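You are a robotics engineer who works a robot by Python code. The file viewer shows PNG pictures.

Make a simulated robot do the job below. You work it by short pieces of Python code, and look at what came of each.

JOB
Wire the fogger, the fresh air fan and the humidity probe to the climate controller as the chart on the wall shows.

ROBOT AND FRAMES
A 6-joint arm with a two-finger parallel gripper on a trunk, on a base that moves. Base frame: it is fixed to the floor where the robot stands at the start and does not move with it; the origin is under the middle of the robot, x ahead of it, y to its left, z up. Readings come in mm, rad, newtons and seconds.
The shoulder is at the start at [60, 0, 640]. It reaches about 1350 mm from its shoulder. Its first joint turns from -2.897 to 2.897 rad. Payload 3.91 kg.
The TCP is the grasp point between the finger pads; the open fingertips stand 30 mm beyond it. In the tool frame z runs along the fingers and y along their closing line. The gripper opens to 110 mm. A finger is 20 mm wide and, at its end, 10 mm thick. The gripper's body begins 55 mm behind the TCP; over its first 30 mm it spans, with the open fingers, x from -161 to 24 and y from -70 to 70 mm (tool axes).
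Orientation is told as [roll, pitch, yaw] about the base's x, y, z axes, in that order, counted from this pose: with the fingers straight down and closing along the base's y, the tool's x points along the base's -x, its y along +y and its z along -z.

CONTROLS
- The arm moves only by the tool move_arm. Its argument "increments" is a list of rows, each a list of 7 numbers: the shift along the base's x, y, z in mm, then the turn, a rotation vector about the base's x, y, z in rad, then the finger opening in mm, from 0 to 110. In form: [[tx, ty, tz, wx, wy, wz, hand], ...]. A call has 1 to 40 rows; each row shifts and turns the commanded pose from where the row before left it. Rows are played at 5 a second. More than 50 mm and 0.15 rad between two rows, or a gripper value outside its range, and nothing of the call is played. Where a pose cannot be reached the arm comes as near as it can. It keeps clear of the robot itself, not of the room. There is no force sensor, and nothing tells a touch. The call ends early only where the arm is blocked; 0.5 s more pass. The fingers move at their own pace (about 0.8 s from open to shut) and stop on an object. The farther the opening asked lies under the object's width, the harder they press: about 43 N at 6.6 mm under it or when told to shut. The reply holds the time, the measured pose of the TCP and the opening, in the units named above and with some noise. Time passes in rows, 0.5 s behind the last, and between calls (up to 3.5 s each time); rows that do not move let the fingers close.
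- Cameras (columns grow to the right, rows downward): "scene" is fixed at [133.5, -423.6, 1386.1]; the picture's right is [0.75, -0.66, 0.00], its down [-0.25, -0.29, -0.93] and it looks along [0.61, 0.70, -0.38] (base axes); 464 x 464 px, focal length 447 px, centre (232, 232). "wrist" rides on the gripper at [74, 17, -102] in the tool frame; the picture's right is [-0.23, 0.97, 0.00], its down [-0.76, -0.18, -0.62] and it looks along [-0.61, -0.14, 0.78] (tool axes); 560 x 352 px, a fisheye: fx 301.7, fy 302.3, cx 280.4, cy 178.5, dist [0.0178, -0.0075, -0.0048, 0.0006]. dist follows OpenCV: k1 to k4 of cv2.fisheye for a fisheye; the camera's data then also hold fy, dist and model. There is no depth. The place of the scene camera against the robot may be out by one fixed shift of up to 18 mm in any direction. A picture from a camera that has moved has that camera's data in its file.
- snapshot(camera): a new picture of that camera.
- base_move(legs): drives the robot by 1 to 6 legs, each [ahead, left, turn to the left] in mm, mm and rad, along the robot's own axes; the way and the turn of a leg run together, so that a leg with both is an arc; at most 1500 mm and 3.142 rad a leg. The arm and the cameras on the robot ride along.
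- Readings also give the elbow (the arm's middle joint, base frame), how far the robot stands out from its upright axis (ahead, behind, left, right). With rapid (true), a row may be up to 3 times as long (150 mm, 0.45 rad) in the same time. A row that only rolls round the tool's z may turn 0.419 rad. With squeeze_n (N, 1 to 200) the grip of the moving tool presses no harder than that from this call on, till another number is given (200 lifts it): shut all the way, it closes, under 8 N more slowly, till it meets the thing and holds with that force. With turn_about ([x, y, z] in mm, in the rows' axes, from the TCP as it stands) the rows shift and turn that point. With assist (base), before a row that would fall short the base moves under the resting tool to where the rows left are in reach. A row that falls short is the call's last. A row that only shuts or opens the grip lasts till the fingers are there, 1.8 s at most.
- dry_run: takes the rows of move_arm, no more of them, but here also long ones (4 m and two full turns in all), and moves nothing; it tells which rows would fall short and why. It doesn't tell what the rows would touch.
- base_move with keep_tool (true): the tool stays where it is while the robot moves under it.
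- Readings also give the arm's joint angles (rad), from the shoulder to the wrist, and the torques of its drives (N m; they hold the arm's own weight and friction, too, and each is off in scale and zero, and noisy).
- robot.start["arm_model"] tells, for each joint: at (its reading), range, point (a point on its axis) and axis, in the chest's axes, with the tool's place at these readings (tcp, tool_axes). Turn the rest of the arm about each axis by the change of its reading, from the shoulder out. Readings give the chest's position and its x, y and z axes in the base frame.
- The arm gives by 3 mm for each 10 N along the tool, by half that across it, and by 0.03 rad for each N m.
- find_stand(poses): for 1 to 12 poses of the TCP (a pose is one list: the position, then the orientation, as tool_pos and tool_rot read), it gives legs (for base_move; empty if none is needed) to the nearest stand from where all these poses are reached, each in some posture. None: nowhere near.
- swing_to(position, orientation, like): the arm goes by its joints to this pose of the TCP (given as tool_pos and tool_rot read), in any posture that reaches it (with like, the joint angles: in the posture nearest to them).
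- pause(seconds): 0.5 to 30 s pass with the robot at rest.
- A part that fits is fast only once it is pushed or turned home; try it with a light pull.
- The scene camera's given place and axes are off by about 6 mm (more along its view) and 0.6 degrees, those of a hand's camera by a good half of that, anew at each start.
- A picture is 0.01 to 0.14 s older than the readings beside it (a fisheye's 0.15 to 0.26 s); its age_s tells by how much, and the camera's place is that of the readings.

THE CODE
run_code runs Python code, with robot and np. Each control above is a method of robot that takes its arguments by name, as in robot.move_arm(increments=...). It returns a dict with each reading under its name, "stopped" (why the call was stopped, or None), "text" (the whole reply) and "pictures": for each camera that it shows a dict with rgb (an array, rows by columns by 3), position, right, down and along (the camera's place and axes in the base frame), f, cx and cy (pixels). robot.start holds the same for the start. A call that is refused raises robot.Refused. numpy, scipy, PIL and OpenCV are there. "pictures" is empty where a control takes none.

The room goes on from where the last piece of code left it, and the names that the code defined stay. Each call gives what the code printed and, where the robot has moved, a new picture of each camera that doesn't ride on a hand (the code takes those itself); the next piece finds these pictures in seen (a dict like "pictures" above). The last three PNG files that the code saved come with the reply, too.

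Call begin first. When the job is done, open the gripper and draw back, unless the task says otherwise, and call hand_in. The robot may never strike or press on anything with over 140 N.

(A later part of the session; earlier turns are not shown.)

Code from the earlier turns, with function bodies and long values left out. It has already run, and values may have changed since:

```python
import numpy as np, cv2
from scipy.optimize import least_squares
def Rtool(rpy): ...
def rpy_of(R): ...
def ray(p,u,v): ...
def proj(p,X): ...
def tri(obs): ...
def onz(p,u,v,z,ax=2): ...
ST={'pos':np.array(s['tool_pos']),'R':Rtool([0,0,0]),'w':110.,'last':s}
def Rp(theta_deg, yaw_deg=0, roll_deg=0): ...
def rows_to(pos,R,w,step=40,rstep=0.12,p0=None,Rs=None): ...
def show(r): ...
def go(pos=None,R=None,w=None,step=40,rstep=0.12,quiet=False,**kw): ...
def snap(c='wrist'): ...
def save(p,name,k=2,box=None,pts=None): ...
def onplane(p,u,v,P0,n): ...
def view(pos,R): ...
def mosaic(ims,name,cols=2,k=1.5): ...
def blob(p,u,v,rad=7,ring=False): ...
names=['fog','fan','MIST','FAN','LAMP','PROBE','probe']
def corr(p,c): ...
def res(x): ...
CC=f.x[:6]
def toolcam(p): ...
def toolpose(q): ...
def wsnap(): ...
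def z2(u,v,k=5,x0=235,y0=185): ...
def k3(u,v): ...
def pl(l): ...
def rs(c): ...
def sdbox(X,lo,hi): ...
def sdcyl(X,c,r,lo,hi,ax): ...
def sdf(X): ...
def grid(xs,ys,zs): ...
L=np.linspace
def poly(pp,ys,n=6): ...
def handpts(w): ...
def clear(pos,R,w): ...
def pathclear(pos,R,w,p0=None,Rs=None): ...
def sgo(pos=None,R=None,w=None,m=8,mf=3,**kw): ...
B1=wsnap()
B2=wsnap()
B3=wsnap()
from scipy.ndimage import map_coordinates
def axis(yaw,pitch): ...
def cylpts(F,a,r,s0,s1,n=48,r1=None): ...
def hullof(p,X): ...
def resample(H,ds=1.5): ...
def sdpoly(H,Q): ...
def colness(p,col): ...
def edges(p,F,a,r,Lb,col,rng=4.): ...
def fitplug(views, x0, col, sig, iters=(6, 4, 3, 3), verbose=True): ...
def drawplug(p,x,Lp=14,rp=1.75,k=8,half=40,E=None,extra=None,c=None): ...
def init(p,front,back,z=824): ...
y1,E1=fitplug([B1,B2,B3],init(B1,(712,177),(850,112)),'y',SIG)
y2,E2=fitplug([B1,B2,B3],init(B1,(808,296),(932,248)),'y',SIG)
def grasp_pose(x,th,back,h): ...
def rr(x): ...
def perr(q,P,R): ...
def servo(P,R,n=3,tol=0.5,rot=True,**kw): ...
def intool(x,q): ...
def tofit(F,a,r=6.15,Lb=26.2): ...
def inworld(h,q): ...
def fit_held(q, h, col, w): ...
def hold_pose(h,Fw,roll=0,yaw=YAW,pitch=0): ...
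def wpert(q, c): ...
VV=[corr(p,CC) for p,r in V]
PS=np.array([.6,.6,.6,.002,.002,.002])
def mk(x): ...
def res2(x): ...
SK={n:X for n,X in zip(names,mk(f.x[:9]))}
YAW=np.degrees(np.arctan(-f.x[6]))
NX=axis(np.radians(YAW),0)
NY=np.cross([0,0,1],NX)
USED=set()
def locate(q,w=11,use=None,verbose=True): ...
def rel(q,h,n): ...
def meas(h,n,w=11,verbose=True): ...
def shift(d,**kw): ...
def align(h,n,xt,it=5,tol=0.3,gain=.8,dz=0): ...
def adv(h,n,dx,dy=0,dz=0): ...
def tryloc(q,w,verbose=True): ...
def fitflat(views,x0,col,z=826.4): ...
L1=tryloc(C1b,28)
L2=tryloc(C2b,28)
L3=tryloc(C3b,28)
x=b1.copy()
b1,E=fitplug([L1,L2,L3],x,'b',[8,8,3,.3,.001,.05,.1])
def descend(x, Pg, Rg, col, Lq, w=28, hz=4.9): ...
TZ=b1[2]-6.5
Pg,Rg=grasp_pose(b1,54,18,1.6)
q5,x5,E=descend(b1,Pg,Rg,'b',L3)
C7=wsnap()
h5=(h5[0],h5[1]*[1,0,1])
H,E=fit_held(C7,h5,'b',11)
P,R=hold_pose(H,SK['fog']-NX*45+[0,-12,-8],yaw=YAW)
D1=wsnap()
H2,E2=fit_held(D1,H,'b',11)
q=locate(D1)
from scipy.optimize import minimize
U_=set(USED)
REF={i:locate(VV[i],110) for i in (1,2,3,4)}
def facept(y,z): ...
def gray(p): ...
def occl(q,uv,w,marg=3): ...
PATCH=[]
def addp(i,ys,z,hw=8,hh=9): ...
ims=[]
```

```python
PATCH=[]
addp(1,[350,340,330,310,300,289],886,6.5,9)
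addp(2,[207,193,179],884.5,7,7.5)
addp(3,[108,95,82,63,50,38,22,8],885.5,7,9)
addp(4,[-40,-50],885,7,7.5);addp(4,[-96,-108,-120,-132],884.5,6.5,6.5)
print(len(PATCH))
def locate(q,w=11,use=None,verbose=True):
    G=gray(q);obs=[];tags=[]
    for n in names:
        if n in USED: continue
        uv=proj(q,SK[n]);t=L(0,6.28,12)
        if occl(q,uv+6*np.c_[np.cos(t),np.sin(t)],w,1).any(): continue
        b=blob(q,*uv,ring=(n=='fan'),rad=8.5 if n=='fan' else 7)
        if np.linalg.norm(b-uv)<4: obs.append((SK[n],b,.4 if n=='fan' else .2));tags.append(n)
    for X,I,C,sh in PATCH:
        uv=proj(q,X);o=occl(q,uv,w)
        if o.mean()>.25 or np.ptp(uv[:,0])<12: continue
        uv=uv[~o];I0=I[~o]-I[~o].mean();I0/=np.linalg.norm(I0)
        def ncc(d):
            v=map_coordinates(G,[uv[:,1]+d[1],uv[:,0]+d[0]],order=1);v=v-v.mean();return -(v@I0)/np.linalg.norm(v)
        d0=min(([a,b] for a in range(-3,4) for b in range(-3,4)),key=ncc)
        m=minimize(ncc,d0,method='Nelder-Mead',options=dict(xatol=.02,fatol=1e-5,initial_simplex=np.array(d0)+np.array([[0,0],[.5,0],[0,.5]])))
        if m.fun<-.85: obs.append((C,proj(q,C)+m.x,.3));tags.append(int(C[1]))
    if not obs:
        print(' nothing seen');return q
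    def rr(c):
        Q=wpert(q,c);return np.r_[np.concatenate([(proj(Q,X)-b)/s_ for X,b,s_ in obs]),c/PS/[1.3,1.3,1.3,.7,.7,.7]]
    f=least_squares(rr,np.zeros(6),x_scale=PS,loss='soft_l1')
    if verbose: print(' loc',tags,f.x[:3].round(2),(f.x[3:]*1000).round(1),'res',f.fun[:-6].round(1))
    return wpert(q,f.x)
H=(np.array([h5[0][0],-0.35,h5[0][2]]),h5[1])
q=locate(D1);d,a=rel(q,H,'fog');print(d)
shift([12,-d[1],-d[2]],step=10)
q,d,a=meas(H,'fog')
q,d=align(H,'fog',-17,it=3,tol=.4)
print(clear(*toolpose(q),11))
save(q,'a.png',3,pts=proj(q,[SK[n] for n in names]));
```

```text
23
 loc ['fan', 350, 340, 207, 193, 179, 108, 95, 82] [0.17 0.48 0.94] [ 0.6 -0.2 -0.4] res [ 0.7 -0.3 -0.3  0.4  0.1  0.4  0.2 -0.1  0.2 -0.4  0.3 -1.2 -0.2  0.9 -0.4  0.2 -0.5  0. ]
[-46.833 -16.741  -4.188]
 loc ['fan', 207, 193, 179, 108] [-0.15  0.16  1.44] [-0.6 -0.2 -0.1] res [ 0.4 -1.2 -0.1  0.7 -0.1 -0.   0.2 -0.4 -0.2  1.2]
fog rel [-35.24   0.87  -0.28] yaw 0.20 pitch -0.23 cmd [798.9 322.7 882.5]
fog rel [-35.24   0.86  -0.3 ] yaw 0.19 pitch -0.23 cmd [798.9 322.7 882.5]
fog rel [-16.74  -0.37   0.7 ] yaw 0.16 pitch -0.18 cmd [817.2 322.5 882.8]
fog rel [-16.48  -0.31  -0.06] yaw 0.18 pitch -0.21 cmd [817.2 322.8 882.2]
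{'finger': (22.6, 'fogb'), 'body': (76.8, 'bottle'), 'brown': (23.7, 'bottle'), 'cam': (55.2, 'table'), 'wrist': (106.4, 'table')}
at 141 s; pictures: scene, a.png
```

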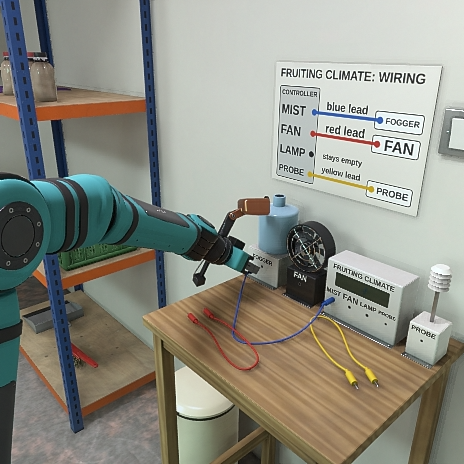

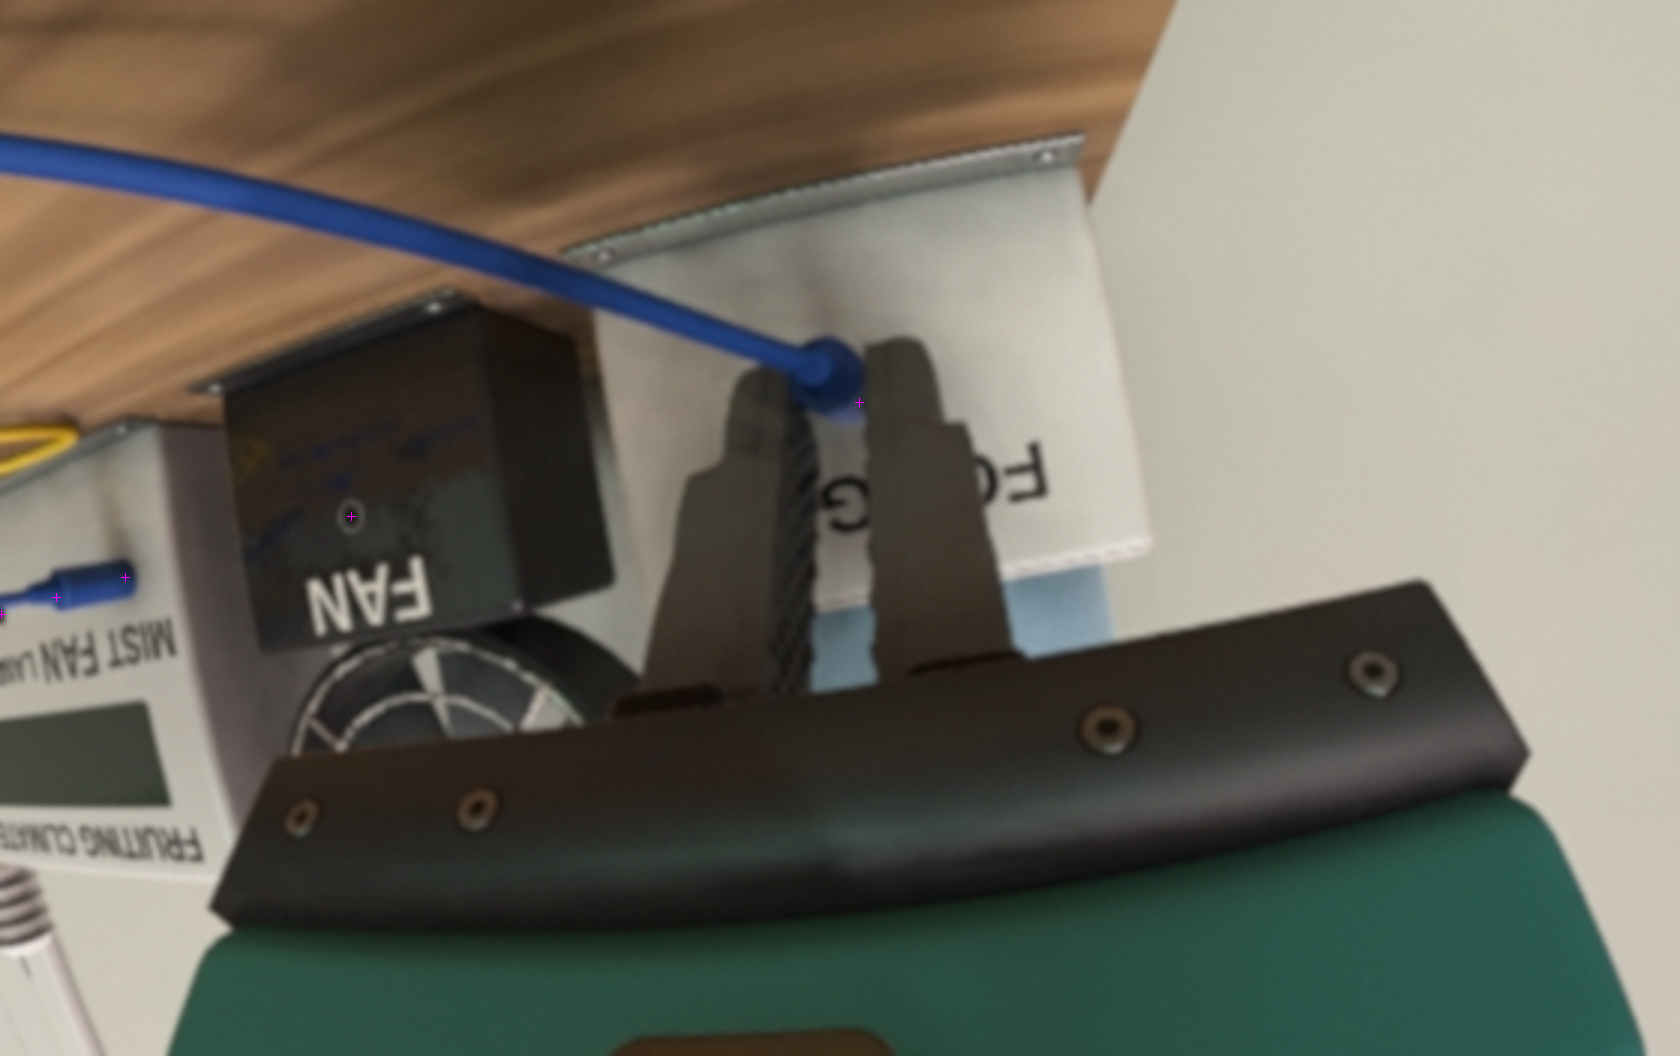

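```python
addp(1,[353],886,5,9)
d=rel(locate(q),H,'fog')[0];print(d)
for i in range(4):
    q,d=adv(H,'fog',2.8,-d[1]*.6,-d[2]*.6)
mosaic([drawplug(toolcam(p),tofit(*H),11,2.75,k=10,half=35) for p in (D1,q)],'m.png',2,.8);
```

```text
loc ['fan', 350, 207, 193, 179, 108, 353] [ 0.05 -0.03  0.04] [ 0.2 -0.  -0. ] res [ 0.4 -0.6  0.   0.2 -0.1  0.1 -0.2 -0.2 -0.  -0.9  0.1  1.7 -0.   0.2]
[-16.426  -0.339  -0.022]
fog rel [-13.32   0.03   0.03] lag [ 1.   4.3 -4.2] yaw 0.17 pitch -0.18 tq [-0.47, -49.72, -0.72, -28.15, -0.78, -0.16, 0.03] w 10.7
fog rel [-10.66  -0.28  -0.33] lag [ 1.1  4.6 -3.9] yaw 0.18 pitch -0.27 tq [-0.13, -50.55, -0.22, -28.06, -0.7, -0.17, -0.04] w 10.7
fog rel [-8.5  -0.11  0.23] lag [ 1.8  4.7 -4.1] yaw 0.32 pitch -0.09 tq [0.49, -48.08, -0.77, -26.61, -0.57, 0.06, 0.11] w 10.7
fog rel [-7.3  -0.12  0.28] lag [ 3.4  4.9 -4.4] yaw 0.41 pitch -0.25 tq [1.41, -47.26, -0.3, -27.77, -0.7, -0.01, 0.03] w 10.7
at 145 s; pictures: scene, m.png
```

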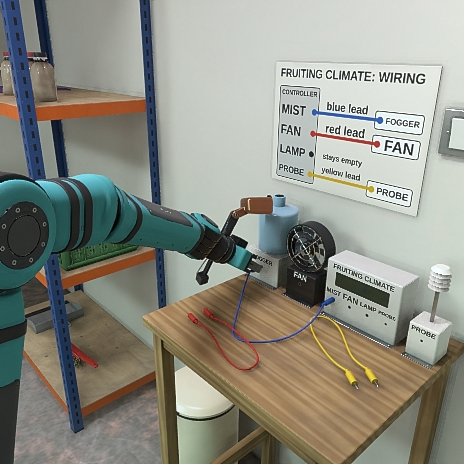

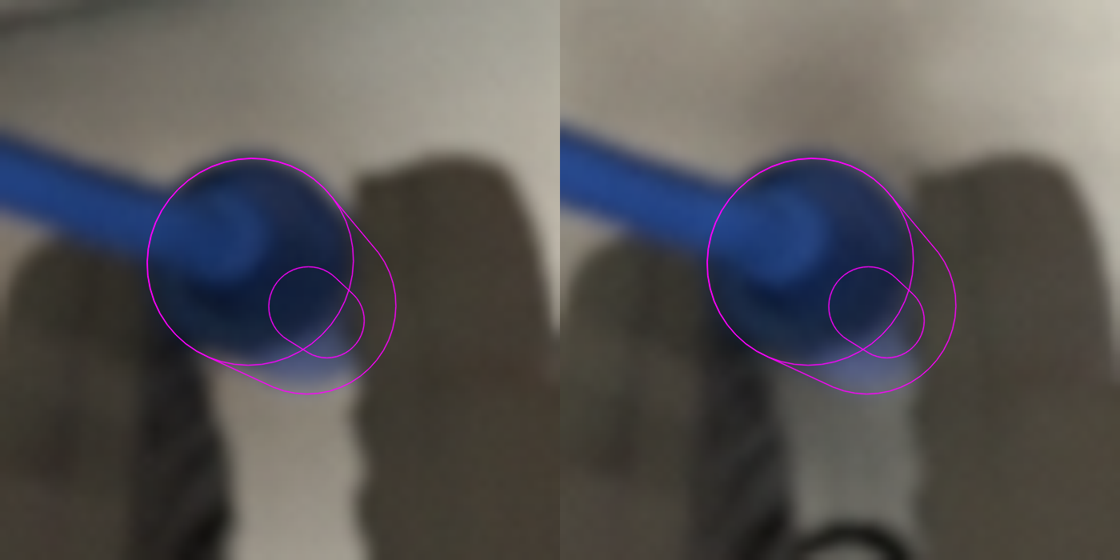

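```python
qs=[]
for i in range(3):
    q,d=adv(H,'fog',2,0,0);qs.append(q)
mosaic([drawplug(toolcam(p),tofit(*H),11,2.75,k=10,half=35) for p in qs],'m.png',3,.8);
```

```text
fog rel [-5.23 -0.05  0.36] lag [ 3.2  4.7 -4.6] yaw 0.30 pitch -0.42 tq [1.67, -47.13, -1.0, -28.54, -0.93, 0.05, -0.09] w 10.7
Traceback (most recent call last):
  File "code41", line 4, in <module>
    q,d=adv(H,'fog',2,0,0);qs.append(q)
        ~~~^^^^^^^^^^^^^^^
  File "code26", line 3, in adv
    r=shift([dx,dy,dz],step=3);r=robot.pause(seconds=.5);q=locate(corr(snap(),CC),verbose=False);d,a=rel(q,h,n)
  File "code25", line 6, in shift
    T=np.array([NX,NY,[0,0,1]]);return sgo(ST['pos']+T.T@np.array(d,float),quiet=True,mf=-4,**kw)
                                       ~~~^^^^^^^^^^^^^^^^^^^^^^^^^^^^^^^^^^^^^^^^^^^^^^^^^^^^^^^
  File "code14", line 44, in sgo
    if v[0]<(mf if n=='finger' else m): raise Exception(f'too close {b}')
                                        ^^^^^^^^^^^^^^^^^^^^^^^^^^^^^^^^^
Exception: too close {'finger': (6.3, 'fogb'), 'body': (60.7, 'bottle'), 'brown': (7.5, 'bottle'), 'cam': (50.7, 'table'), 'wrist': (101.9, 'table')}
at 146 s; pictures: scene
```

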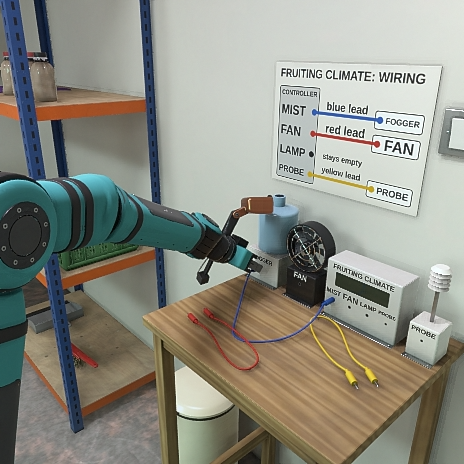

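```python
LQ=[q]
def adv(h,n,dx,dy=0,dz=0):
    T=np.array([NX,NY,[0,0,1]]);dv=T.T@[dx,dy,dz]
    P,R=toolpose(LQ[0]);c=clear(P+dv,R,11)
    if min(v[0] for k,v in c.items() if k!='finger')<3: raise Exception(str(c))
    r=go(ST['pos']+dv,step=3,quiet=True);r=robot.pause(seconds=.5);q=locate(corr(snap(),CC),verbose=False);d,a=rel(q,h,n);LQ[0]=q
    lag=T@(ST['pos']-toolpose(q)[0])
    print(n,'rel',d.round(2),'lag',lag.round(1),'yaw %.2f pitch %.2f'%(np.degrees(a[1]),np.degrees(a[2])),'tq',r['joint torques'],'w',r['width'],c['brown']);return q,d
qs=[]
for i in range(3):
    q,d=adv(H,'fog',2,0,0);qs.append(q)
mosaic([drawplug(toolcam(p),tofit(*H),11,2.75,k=10,half=35) for p in qs],'m.png',3,.8);
save(snap('scene'),'a.png',8,box=(200,170,320,300));
```

```text
fog rel [-4.41 -0.02  0.33] lag [ 4.4  4.6 -4.6] yaw 0.21 pitch -0.41 tq [1.64, -46.44, -0.34, -30.79, -1.13, -0.35, -0.01] w 10.7 (11.6, 'bottle')
fog rel [-1.79 -0.04  0.29] lag [ 3.8  4.6 -4.5] yaw 0.21 pitch -0.37 tq [2.51, -46.13, -1.01, -29.84, -1.07, -0.25, 0.0] w 10.7 (11.0, 'bottle')
fog rel [-0.14  0.    0.27] lag [ 4.2  4.5 -4.5] yaw 0.14 pitch -0.40 tq [1.54, -45.05, -0.21, -29.25, -0.97, -0.37, 0.0] w 10.7 (9.2, 'bottle')
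at 150 s; pictures: scene, m.png, a.png
```

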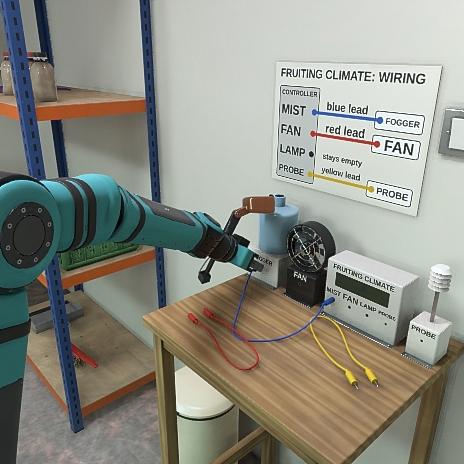

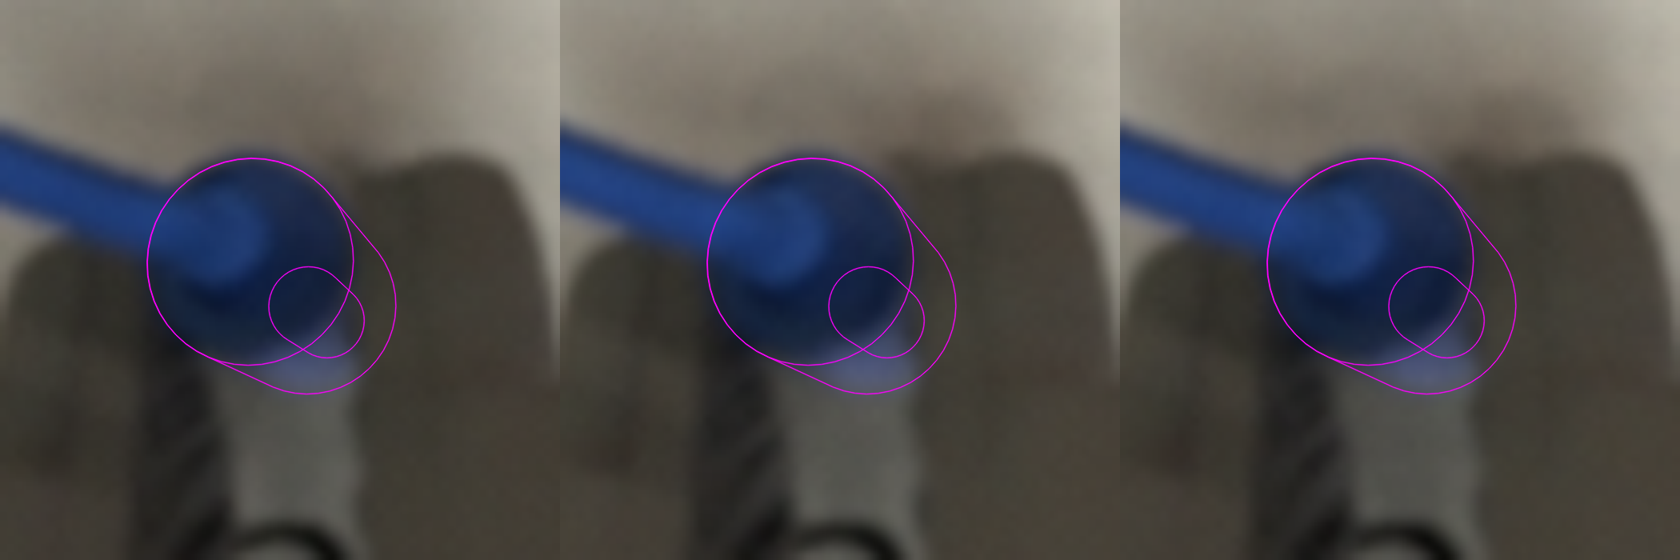

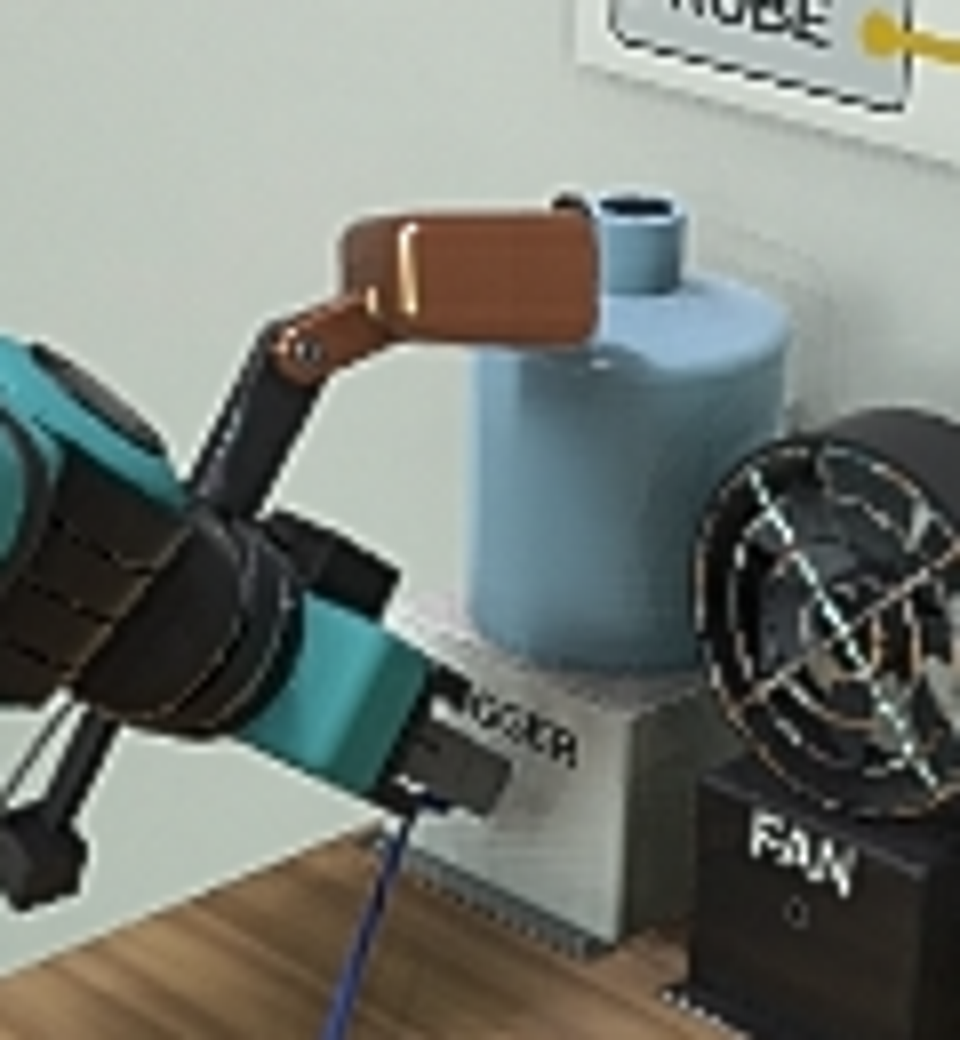

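```python
q,d=adv(H,'fog',2,0,0)
q,d=adv(H,'fog',1.5,0,0)
lagx=(ST['pos']-toolpose(q)[0])@NX
q,d=adv(H,'fog',-(lagx+0.8),0,0)
q,d=adv(H,'fog',1.8,0,0)
```

```text
fog rel [0.4  0.   0.26] lag [ 5.6  4.5 -4.5] yaw 0.09 pitch -0.45 tq [2.26, -43.89, -0.95, -31.16, -1.23, -0.64, -0.01] w 10.7 (8.3, 'bottle')
fog rel [0.51 0.01 0.26] lag [ 6.9  4.5 -4.6] yaw 0.11 pitch -0.61 tq [2.67, -42.08, 0.16, -34.74, -1.38, -0.91, 0.01] w 10.7 (8.2, 'bottle')
fog rel [0.52 0.01 0.1 ] lag [-0.6  4.6 -4.1] yaw 0.10 pitch 0.01 tq [-1.15, -48.0, -1.31, -24.14, -0.24, 0.24, 0.06] w 10.7 (14.3, 'bottle')
fog rel [0.49 0.02 0.1 ] lag [ 1.2  4.6 -4.1] yaw 0.08 pitch -0.08 tq [-0.85, -47.4, -0.87, -24.81, -0.34, -0.02, -0.06] w 10.7 (8.4, 'bottle')
at 154 s; pictures: scene
```

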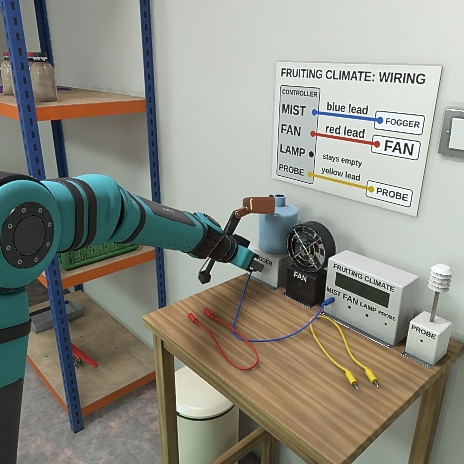

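```python
go(w=28);go()
USED.add('fog')
go(ST['pos']+[-8,0,12],step=8)
sgo(ST['pos']+[-25,0,25],step=12,mf=0)
sgo([780,250,925],Rp(40,30),w=90);G2=wsnap()
save(G2,'a.png',3);save(drawplug(locate(G2,90),tofit(SK['fog'],NX),0.1,2.75),'b.png',1);
```

```text
t 154.5 pos [834.0, 321.6, 883.8] rot [0.005, -0.938, 0.021] w 28.3 stopped None | cmd [833.9 323.6 882.3] q [-0.48, 0.215, 0.0, 1.817, -1.045, 0.421, 1.29]
t 154.7 pos [834.0, 321.6, 884.0] rot [0.005, -0.938, 0.021] w 28.3 stopped None | cmd [833.9 323.6 882.3] q [-0.48, 0.215, 0.0, 1.817, -1.045, 0.421, 1.288]
t 155.6 pos [826.0, 319.4, 896.3] rot [0.007, -0.938, 0.02] w 28.3 stopped None | cmd [825.9 323.6 894.3] q [-0.485, 0.195, 0.0, 1.819, -1.016, 0.433, 1.258]
t 156.6 pos [800.5, 320.3, 921.9] rot [0.006, -0.938, 0.021] w 28.3 stopped None | cmd [800.9 323.6 919.3] q [-0.503, 0.147, 0.0, 1.833, -0.967, 0.464, 1.211]
t 158.0 pos [778.3, 248.7, 925.2] rot [0.003, -0.697, 0.522] w 90.3 stopped None | cmd [780. 250. 925.] q [-0.293, 0.086, 0.0, 1.829, 0.284, 0.559, -0.419]
 loc ['fan', 350, 340, 330, 310, 300, 289, 193, 179, 108, 95, 82, 353] [-0.71  0.49  1.48] [ 2.4 -0.1 -0.4] res [-0.1  0.  -0.1  0.2  0.  -0.2  0.1  0.1  0.   0.2  0.3  0.6  0.1  0.4 -0.2 -0.6  0.3 -1.  -0.2  0.8 -0.1 -0.1 -0.1 -0.3 -0.   0.3]
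at 159 s; pictures: scene, a.png, b.png
```

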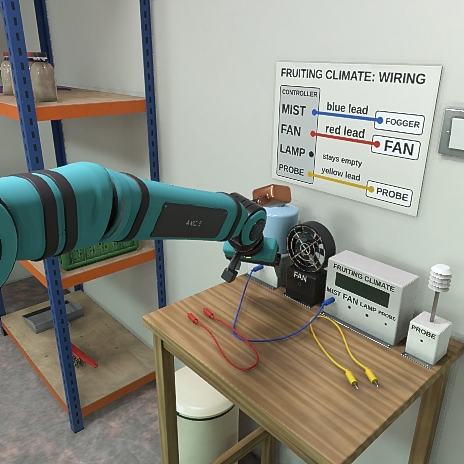

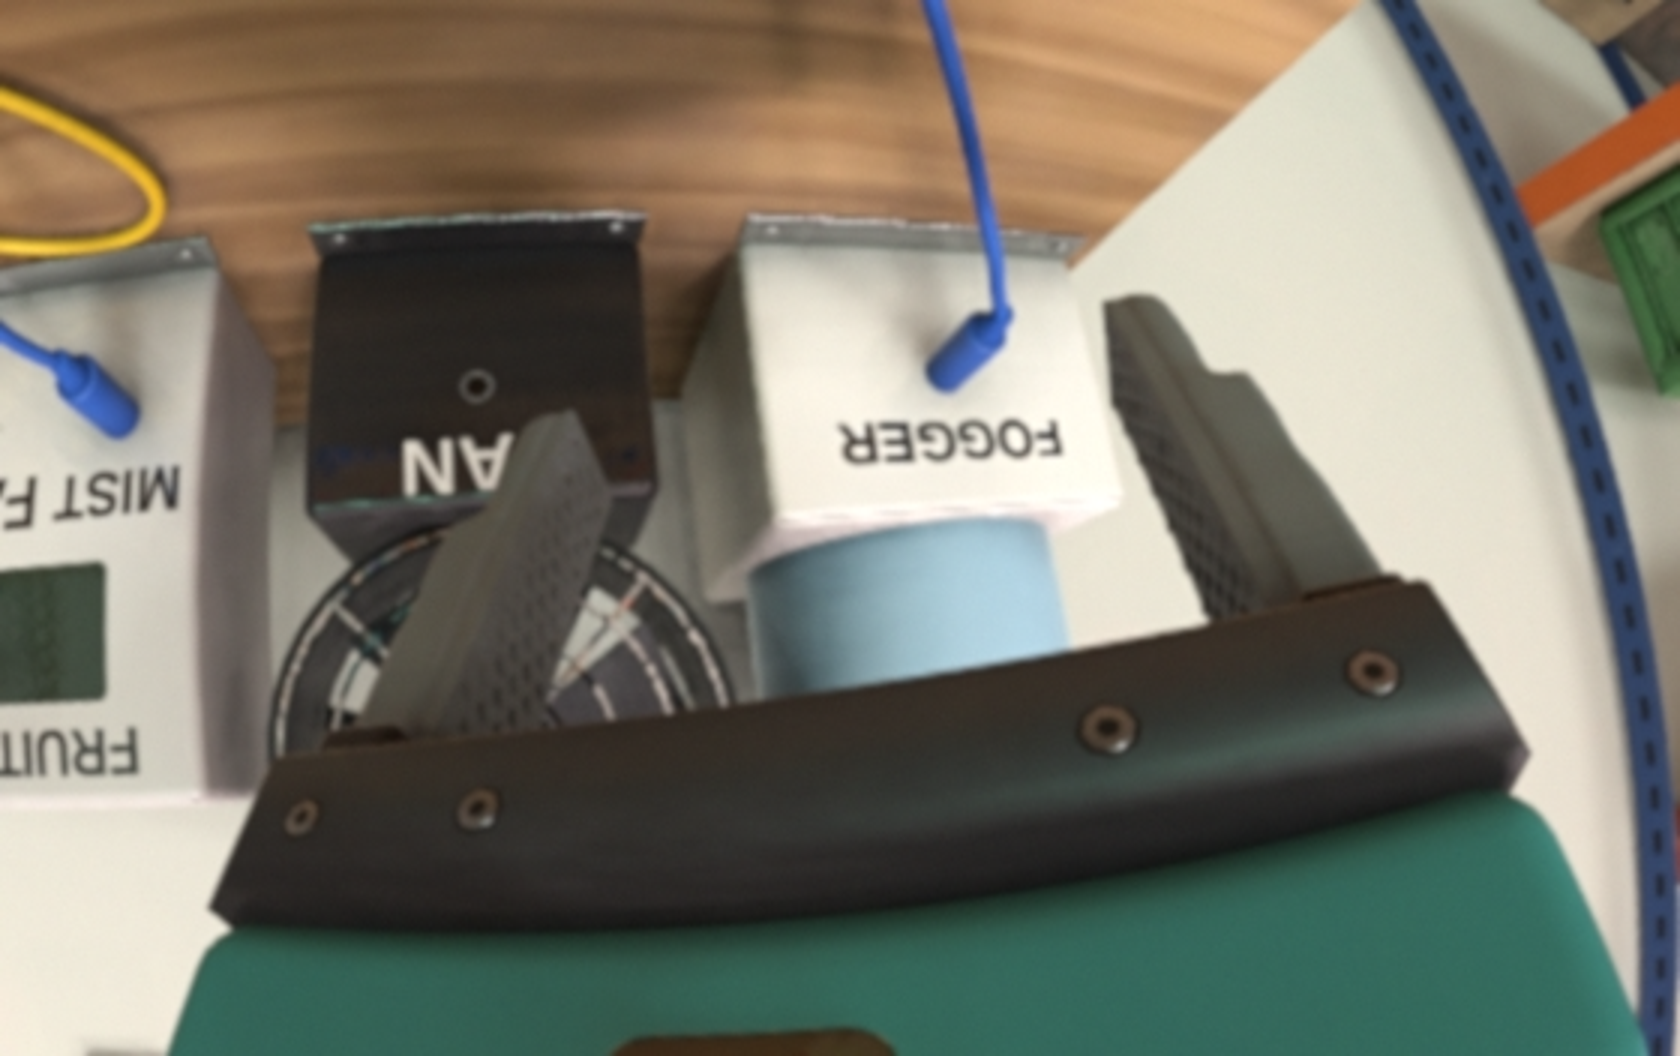

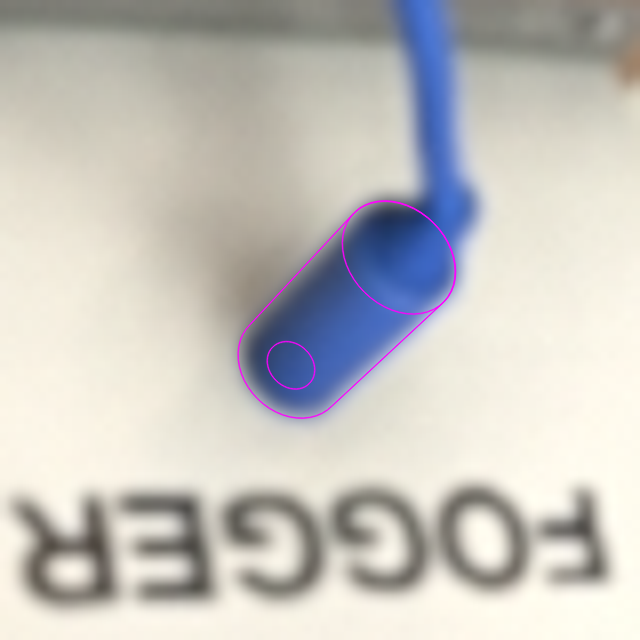

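```python
sdf0=sdf
def sdf(X):
    D=sdf0(X)
    for n in USED: D['plug_'+n]=sdcyl(X,SK[n][1:]-[.5,0],7,SK[n][0]-40,SK[n][0],0)
    return D
TZ=820.8
for th,back in ((20,23.5),(25,23),(30,22)):
    print(th,clear(*grasp_pose(y2,th,back,1.5),28))
    for roll in (-12,-18,-24):
        R=Rp(th,YAW,roll);Ft=np.array([10,0,30])+Rp(th).T@[back,0,4.8]
        print('   ',roll,clear(SK['PROBE']+NX*.5-R@Ft,R,11))
```

```text
20 {'finger': (1.5, 'table'), 'body': (21.2, 'ctrl'), 'brown': (124.3, 'shield'), 'cam': (15.5, 'ctrl'), 'wrist': (47.4, 'ctrl')}
    -12 {'finger': (0.3, 'ctrl'), 'body': (-0.6, 'ctrl'), 'brown': (10.7, 'wall'), 'cam': (118.9, 'ctrl'), 'wrist': (50.6, 'ctrl')}
    -18 {'finger': (0.3, 'ctrl'), 'body': (-0.4, 'ctrl'), 'brown': (11.1, 'wall'), 'cam': (118.9, 'ctrl'), 'wrist': (47.3, 'ctrl')}
    -24 {'finger': (0.3, 'ctrl'), 'body': (-0.7, 'ctrl'), 'brown': (5.3, 'ctrl'), 'cam': (114.2, 'table'), 'wrist': (43.6, 'ctrl')}
25 {'finger': (1.5, 'table'), 'body': (15.9, 'ctrl'), 'brown': (115.3, 'shield'), 'cam': (11.0, 'ctrl'), 'wrist': (39.2, 'ctrl')}
    -12 {'finger': (0.5, 'ctrl'), 'body': (8.2, 'ctrl'), 'brown': (22.7, 'shield'), 'cam': (116.0, 'table'), 'wrist': (58.6, 'ctrl')}
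    -18 {'finger': (0.5, 'ctrl'), 'body': (7.9, 'ctrl'), 'brown': (20.2, 'ctrl'), 'cam': (110.8, 'table'), 'wrist': (56.0, 'ctrl')}
    -24 {'finger': (0.5, 'ctrl'), 'body': (8.1, 'ctrl'), 'brown': (12.9, 'ctrl'), 'cam': (104.8, 'table'), 'wrist': (53.3, 'ctrl')}
30 {'finger': (1.5, 'table'), 'body': (11.4, 'ctrl'), 'brown': (107.4, 'shield'), 'cam': (7.4, 'ctrl'), 'wrist': (27.3, 'ctrl')}
    -12 {'finger': (0.3, 'ctrl'), 'body': (16.5, 'ctrl'), 'brown': (21.3, 'shield'), 'cam': (105.3, 'table'), 'wrist': (66.7, 'ctrl')}
    -18 {'finger': (0.3, 'ctrl'), 'body': (16.3, 'ctrl'), 'brown': (27.1, 'ctrl'), 'cam': (100.4, 'table'), 'wrist': (64.7, 'ctrl')}
    -24 {'finger': (0.3, 'ctrl'), 'body': (16.4, 'ctrl'), 'brown': (19.5, 'ctrl'), 'cam': (94.9, 'table'), 'wrist': (62.8, 'ctrl')}
at 159 s; pictures: none, as the robot has not moved
```

```python
sgo([700,120,960],Rp(27,0),w=28)
sgo([700,-50,950],Rp(27,-70));Y0=wsnap()
Pg,Rg=grasp_pose(y2,27,22.5,1.5)
sgo(Pg+[-10,0,60],Rg);Y1=wsnap()
sgo(Pg+[-2,2,22],Rg);Y2=wsnap()
Ls=[locate(p,28) for p in (Y0,Y1,Y2)]
save(Y0,'a.png',3);save(Y2,'b.png',3)
mosaic([drawplug(p,x_,14,1.75,k=6) for x_ in (y2,y1) for p in Ls],'m.png',3,1);
```

```text
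t 160.3 pos [699.7, 115.0, 960.0] rot [0.012, -0.468, -0.008] w 28.6 stopped None | cmd [700. 120. 960.] q [-0.206, -0.056, 0.0, 1.873, -0.112, 0.866, 0.264]
t 163.0 pos [700.0, -53.7, 951.2] rot [0.008, -0.465, -1.229] w 28.6 stopped None | cmd [700. -50. 950.] q [-0.051, 0.028, 0.0, 1.798, -0.475, 1.201, 1.428]
t 165.8 pos [754.4, -79.2, 916.4] rot [0.01, -0.47, -2.128] w 28.6 stopped None | cmd [755.2 -73.8 913.6] q [-0.002, 0.26, 0.0, 1.576, -0.4, 1.557, 2.185]
t 167.1 pos [761.6, -75.8, 877.0] rot [0.009, -0.471, -2.126] w 28.6 stopped None | cmd [763.2 -71.8 875.6] q [-0.005, 0.286, 0.0, 1.611, -0.401, 1.501, 2.211]
 loc ['LAMP', 'PROBE', 'probe', 8, -40, -50, -96, -108] [ 0.06 -1.43 -2.15] [ 0.4  0.3 -0.3] res [ 0.1  0.1  0.3  0.2  0.7 -0.6 -0.1  0.2 -0.8  0.2 -0.6 -0.  -0.2 -0.2 -0.2 -0.1]
 loc [-108] [-1.22 -0.26 -0.06] [-0.   0.1 -0.2] res [-0.1  0.1]
 loc ['probe'] [-0.86 -0.16 -0.08] [ 0.   0.1 -0.1] res [-0.1  0. ]
at 168 s; pictures: scene, a.png, b.png, m.png
```

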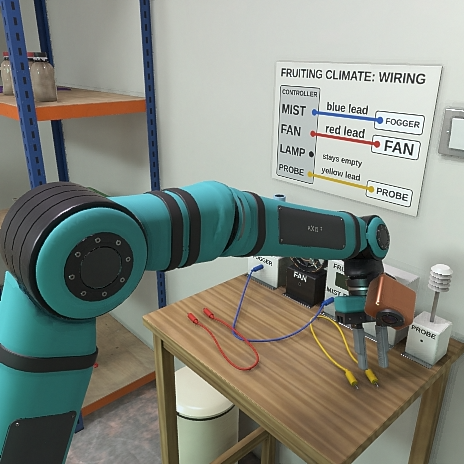

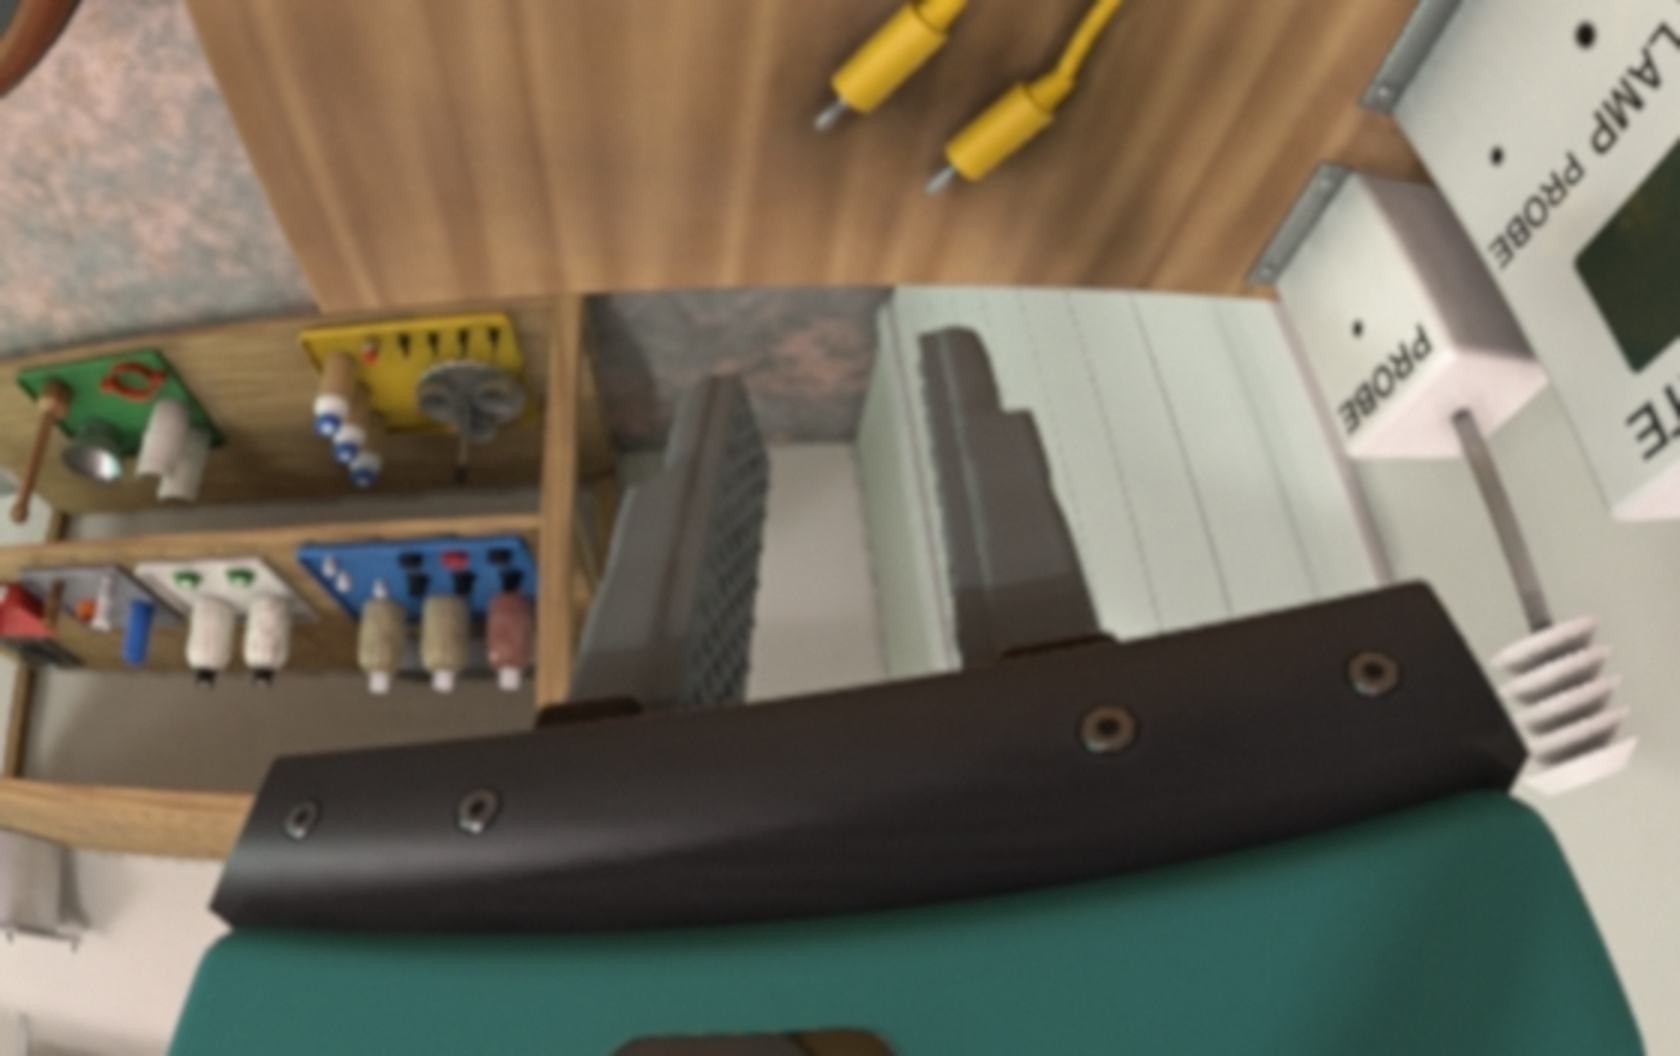

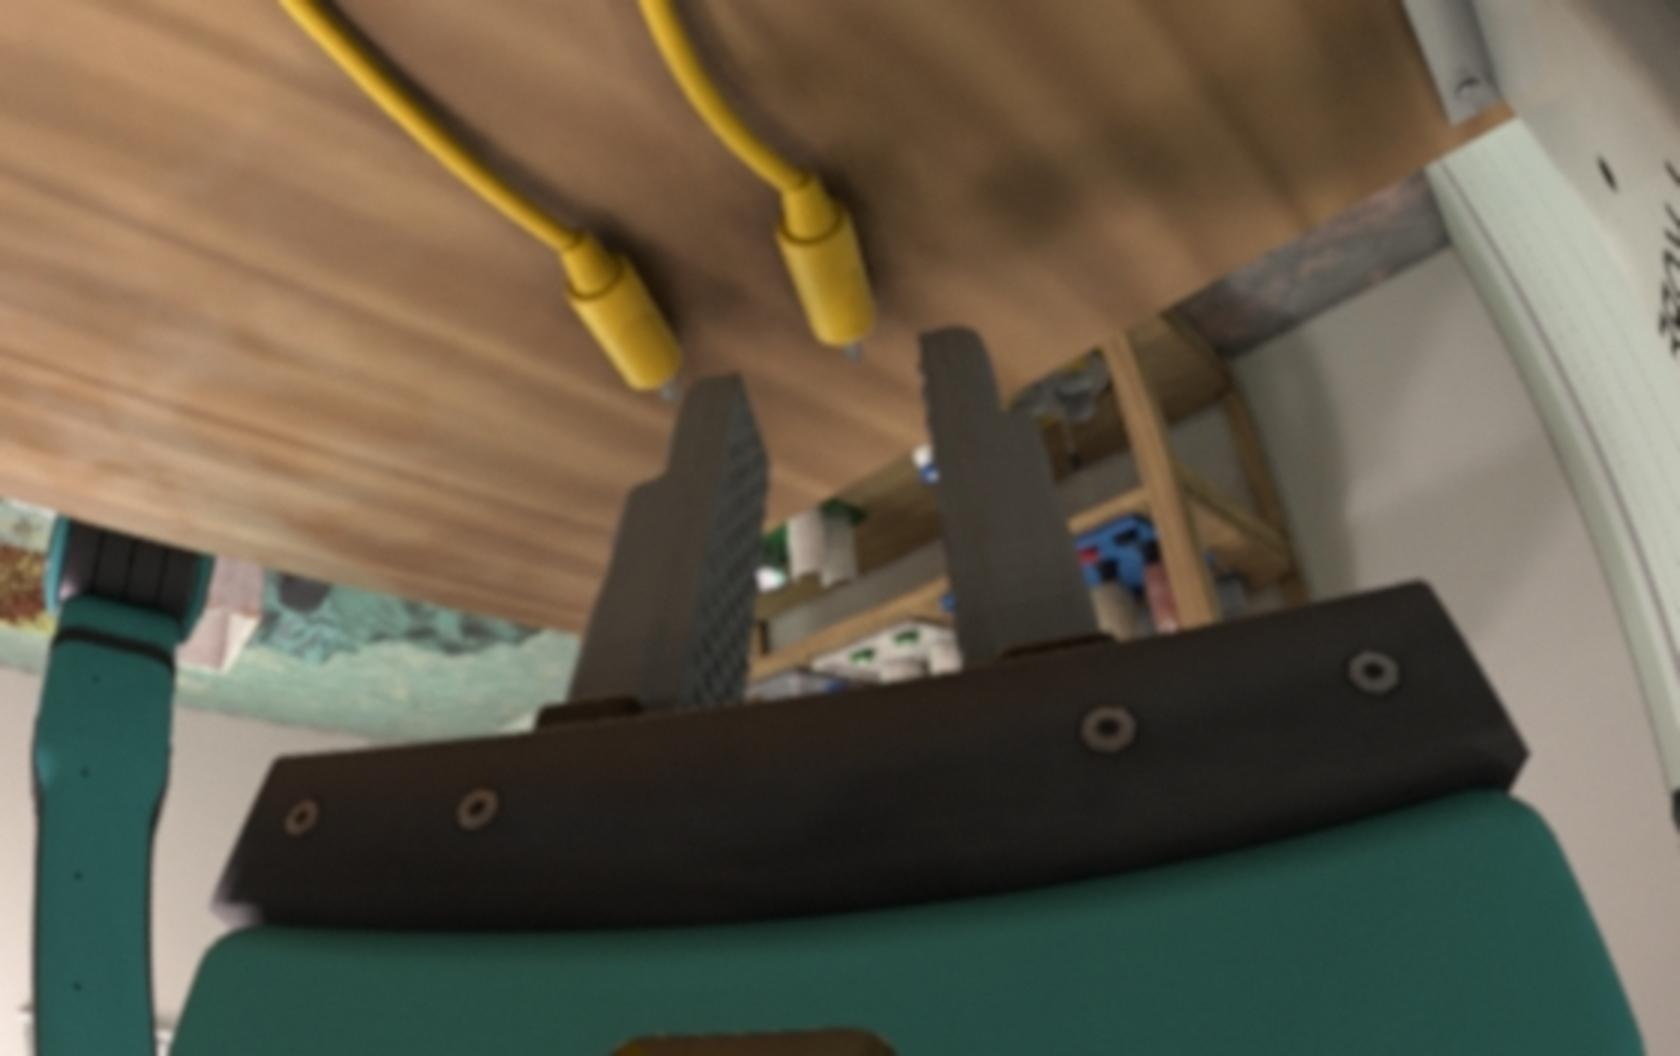

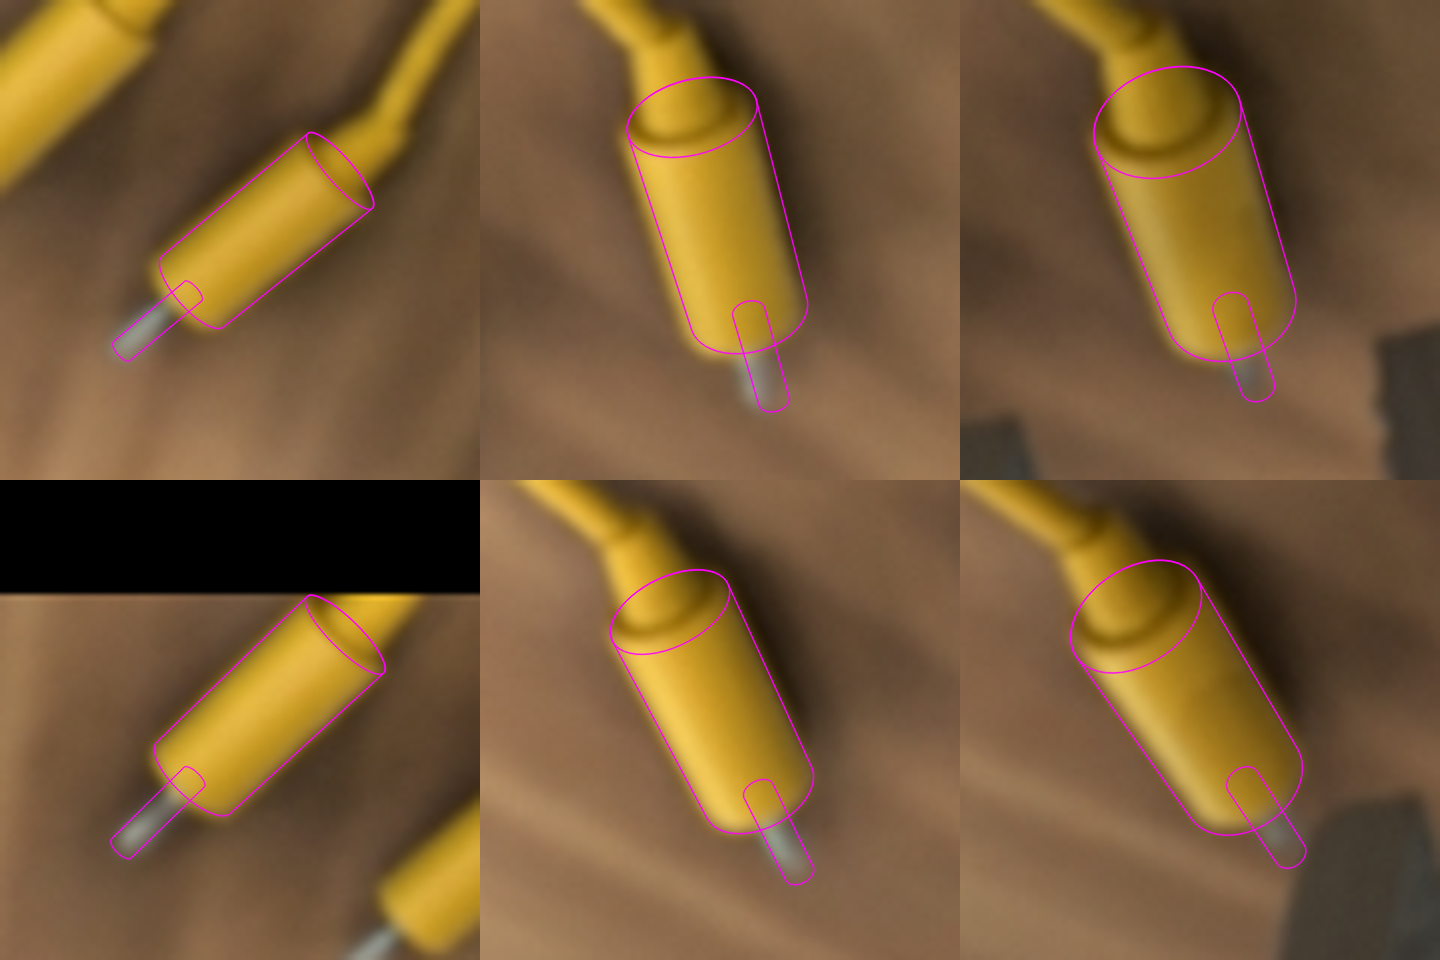

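```python
LB=[locate(p,110,verbose=False) for p in (B1,B2)]+[B3]
y2[4]=0;y1[4]=0
y2,E=fitplug(LB+[Ls[0],Y1,Y2],y2,'y',[5,5,5,.2,.001,.1,.3])
y1,E=fitplug(LB+[Y1,Y2],y1,'y',[5,5,5,.2,.001,.1,.3])
TZ=y2[2]-6.5
Pg,Rg=grasp_pose(y2,27,22.5,1.8);print(clear(Pg,Rg,28))
Y3=servo(Pg+[0,0,10],Rg,n=1,tol=.7,m=5)
_sgo=sgo
def sgo(*a,**k):
    k.setdefault('m',5);return _sgo(*a,**k)
q5,x5,E=descend(y2,Pg,Rg,'y',Y3,hz=4.6)
save(drawplug(q5,x5,14,1.75,E=E,k=8,half=60),'a.png',1);
```

```text
F [750.46 -97.09 826.62] yaw -122.4 pitch -0.0 r 6.34 L 26.19 rms 0.51 [64, 64, 68, 48, 59, 65]
F [716.47 -76.44 826.65] yaw -123.1 pitch 0.0 r 6.35 L 26.49 rms 0.81 [75, 69, 67, 58, 62]
{'finger': (1.8, 'table'), 'body': (14.1, 'ctrl'), 'brown': (112.7, 'shield'), 'cam': (8.7, 'ctrl'), 'wrist': (33.9, 'ctrl')}
servo err [ 0.09 -1.89 -1.09] [-0.003  0.     0.005] cmd-P [ 2.6  6.3 -1.7]
F from corner: ahead 20.75 left -1.04 up 3.46 adj [-0.18 -0.21]
F from corner: ahead 22.55 left -0.91 up 3.44 adj [-1.02  0.27]
F from corner: ahead 22.62 left -0.30 up 4.00 adj [-1.04  0.42]
at 173 s; pictures: scene, a.png
```

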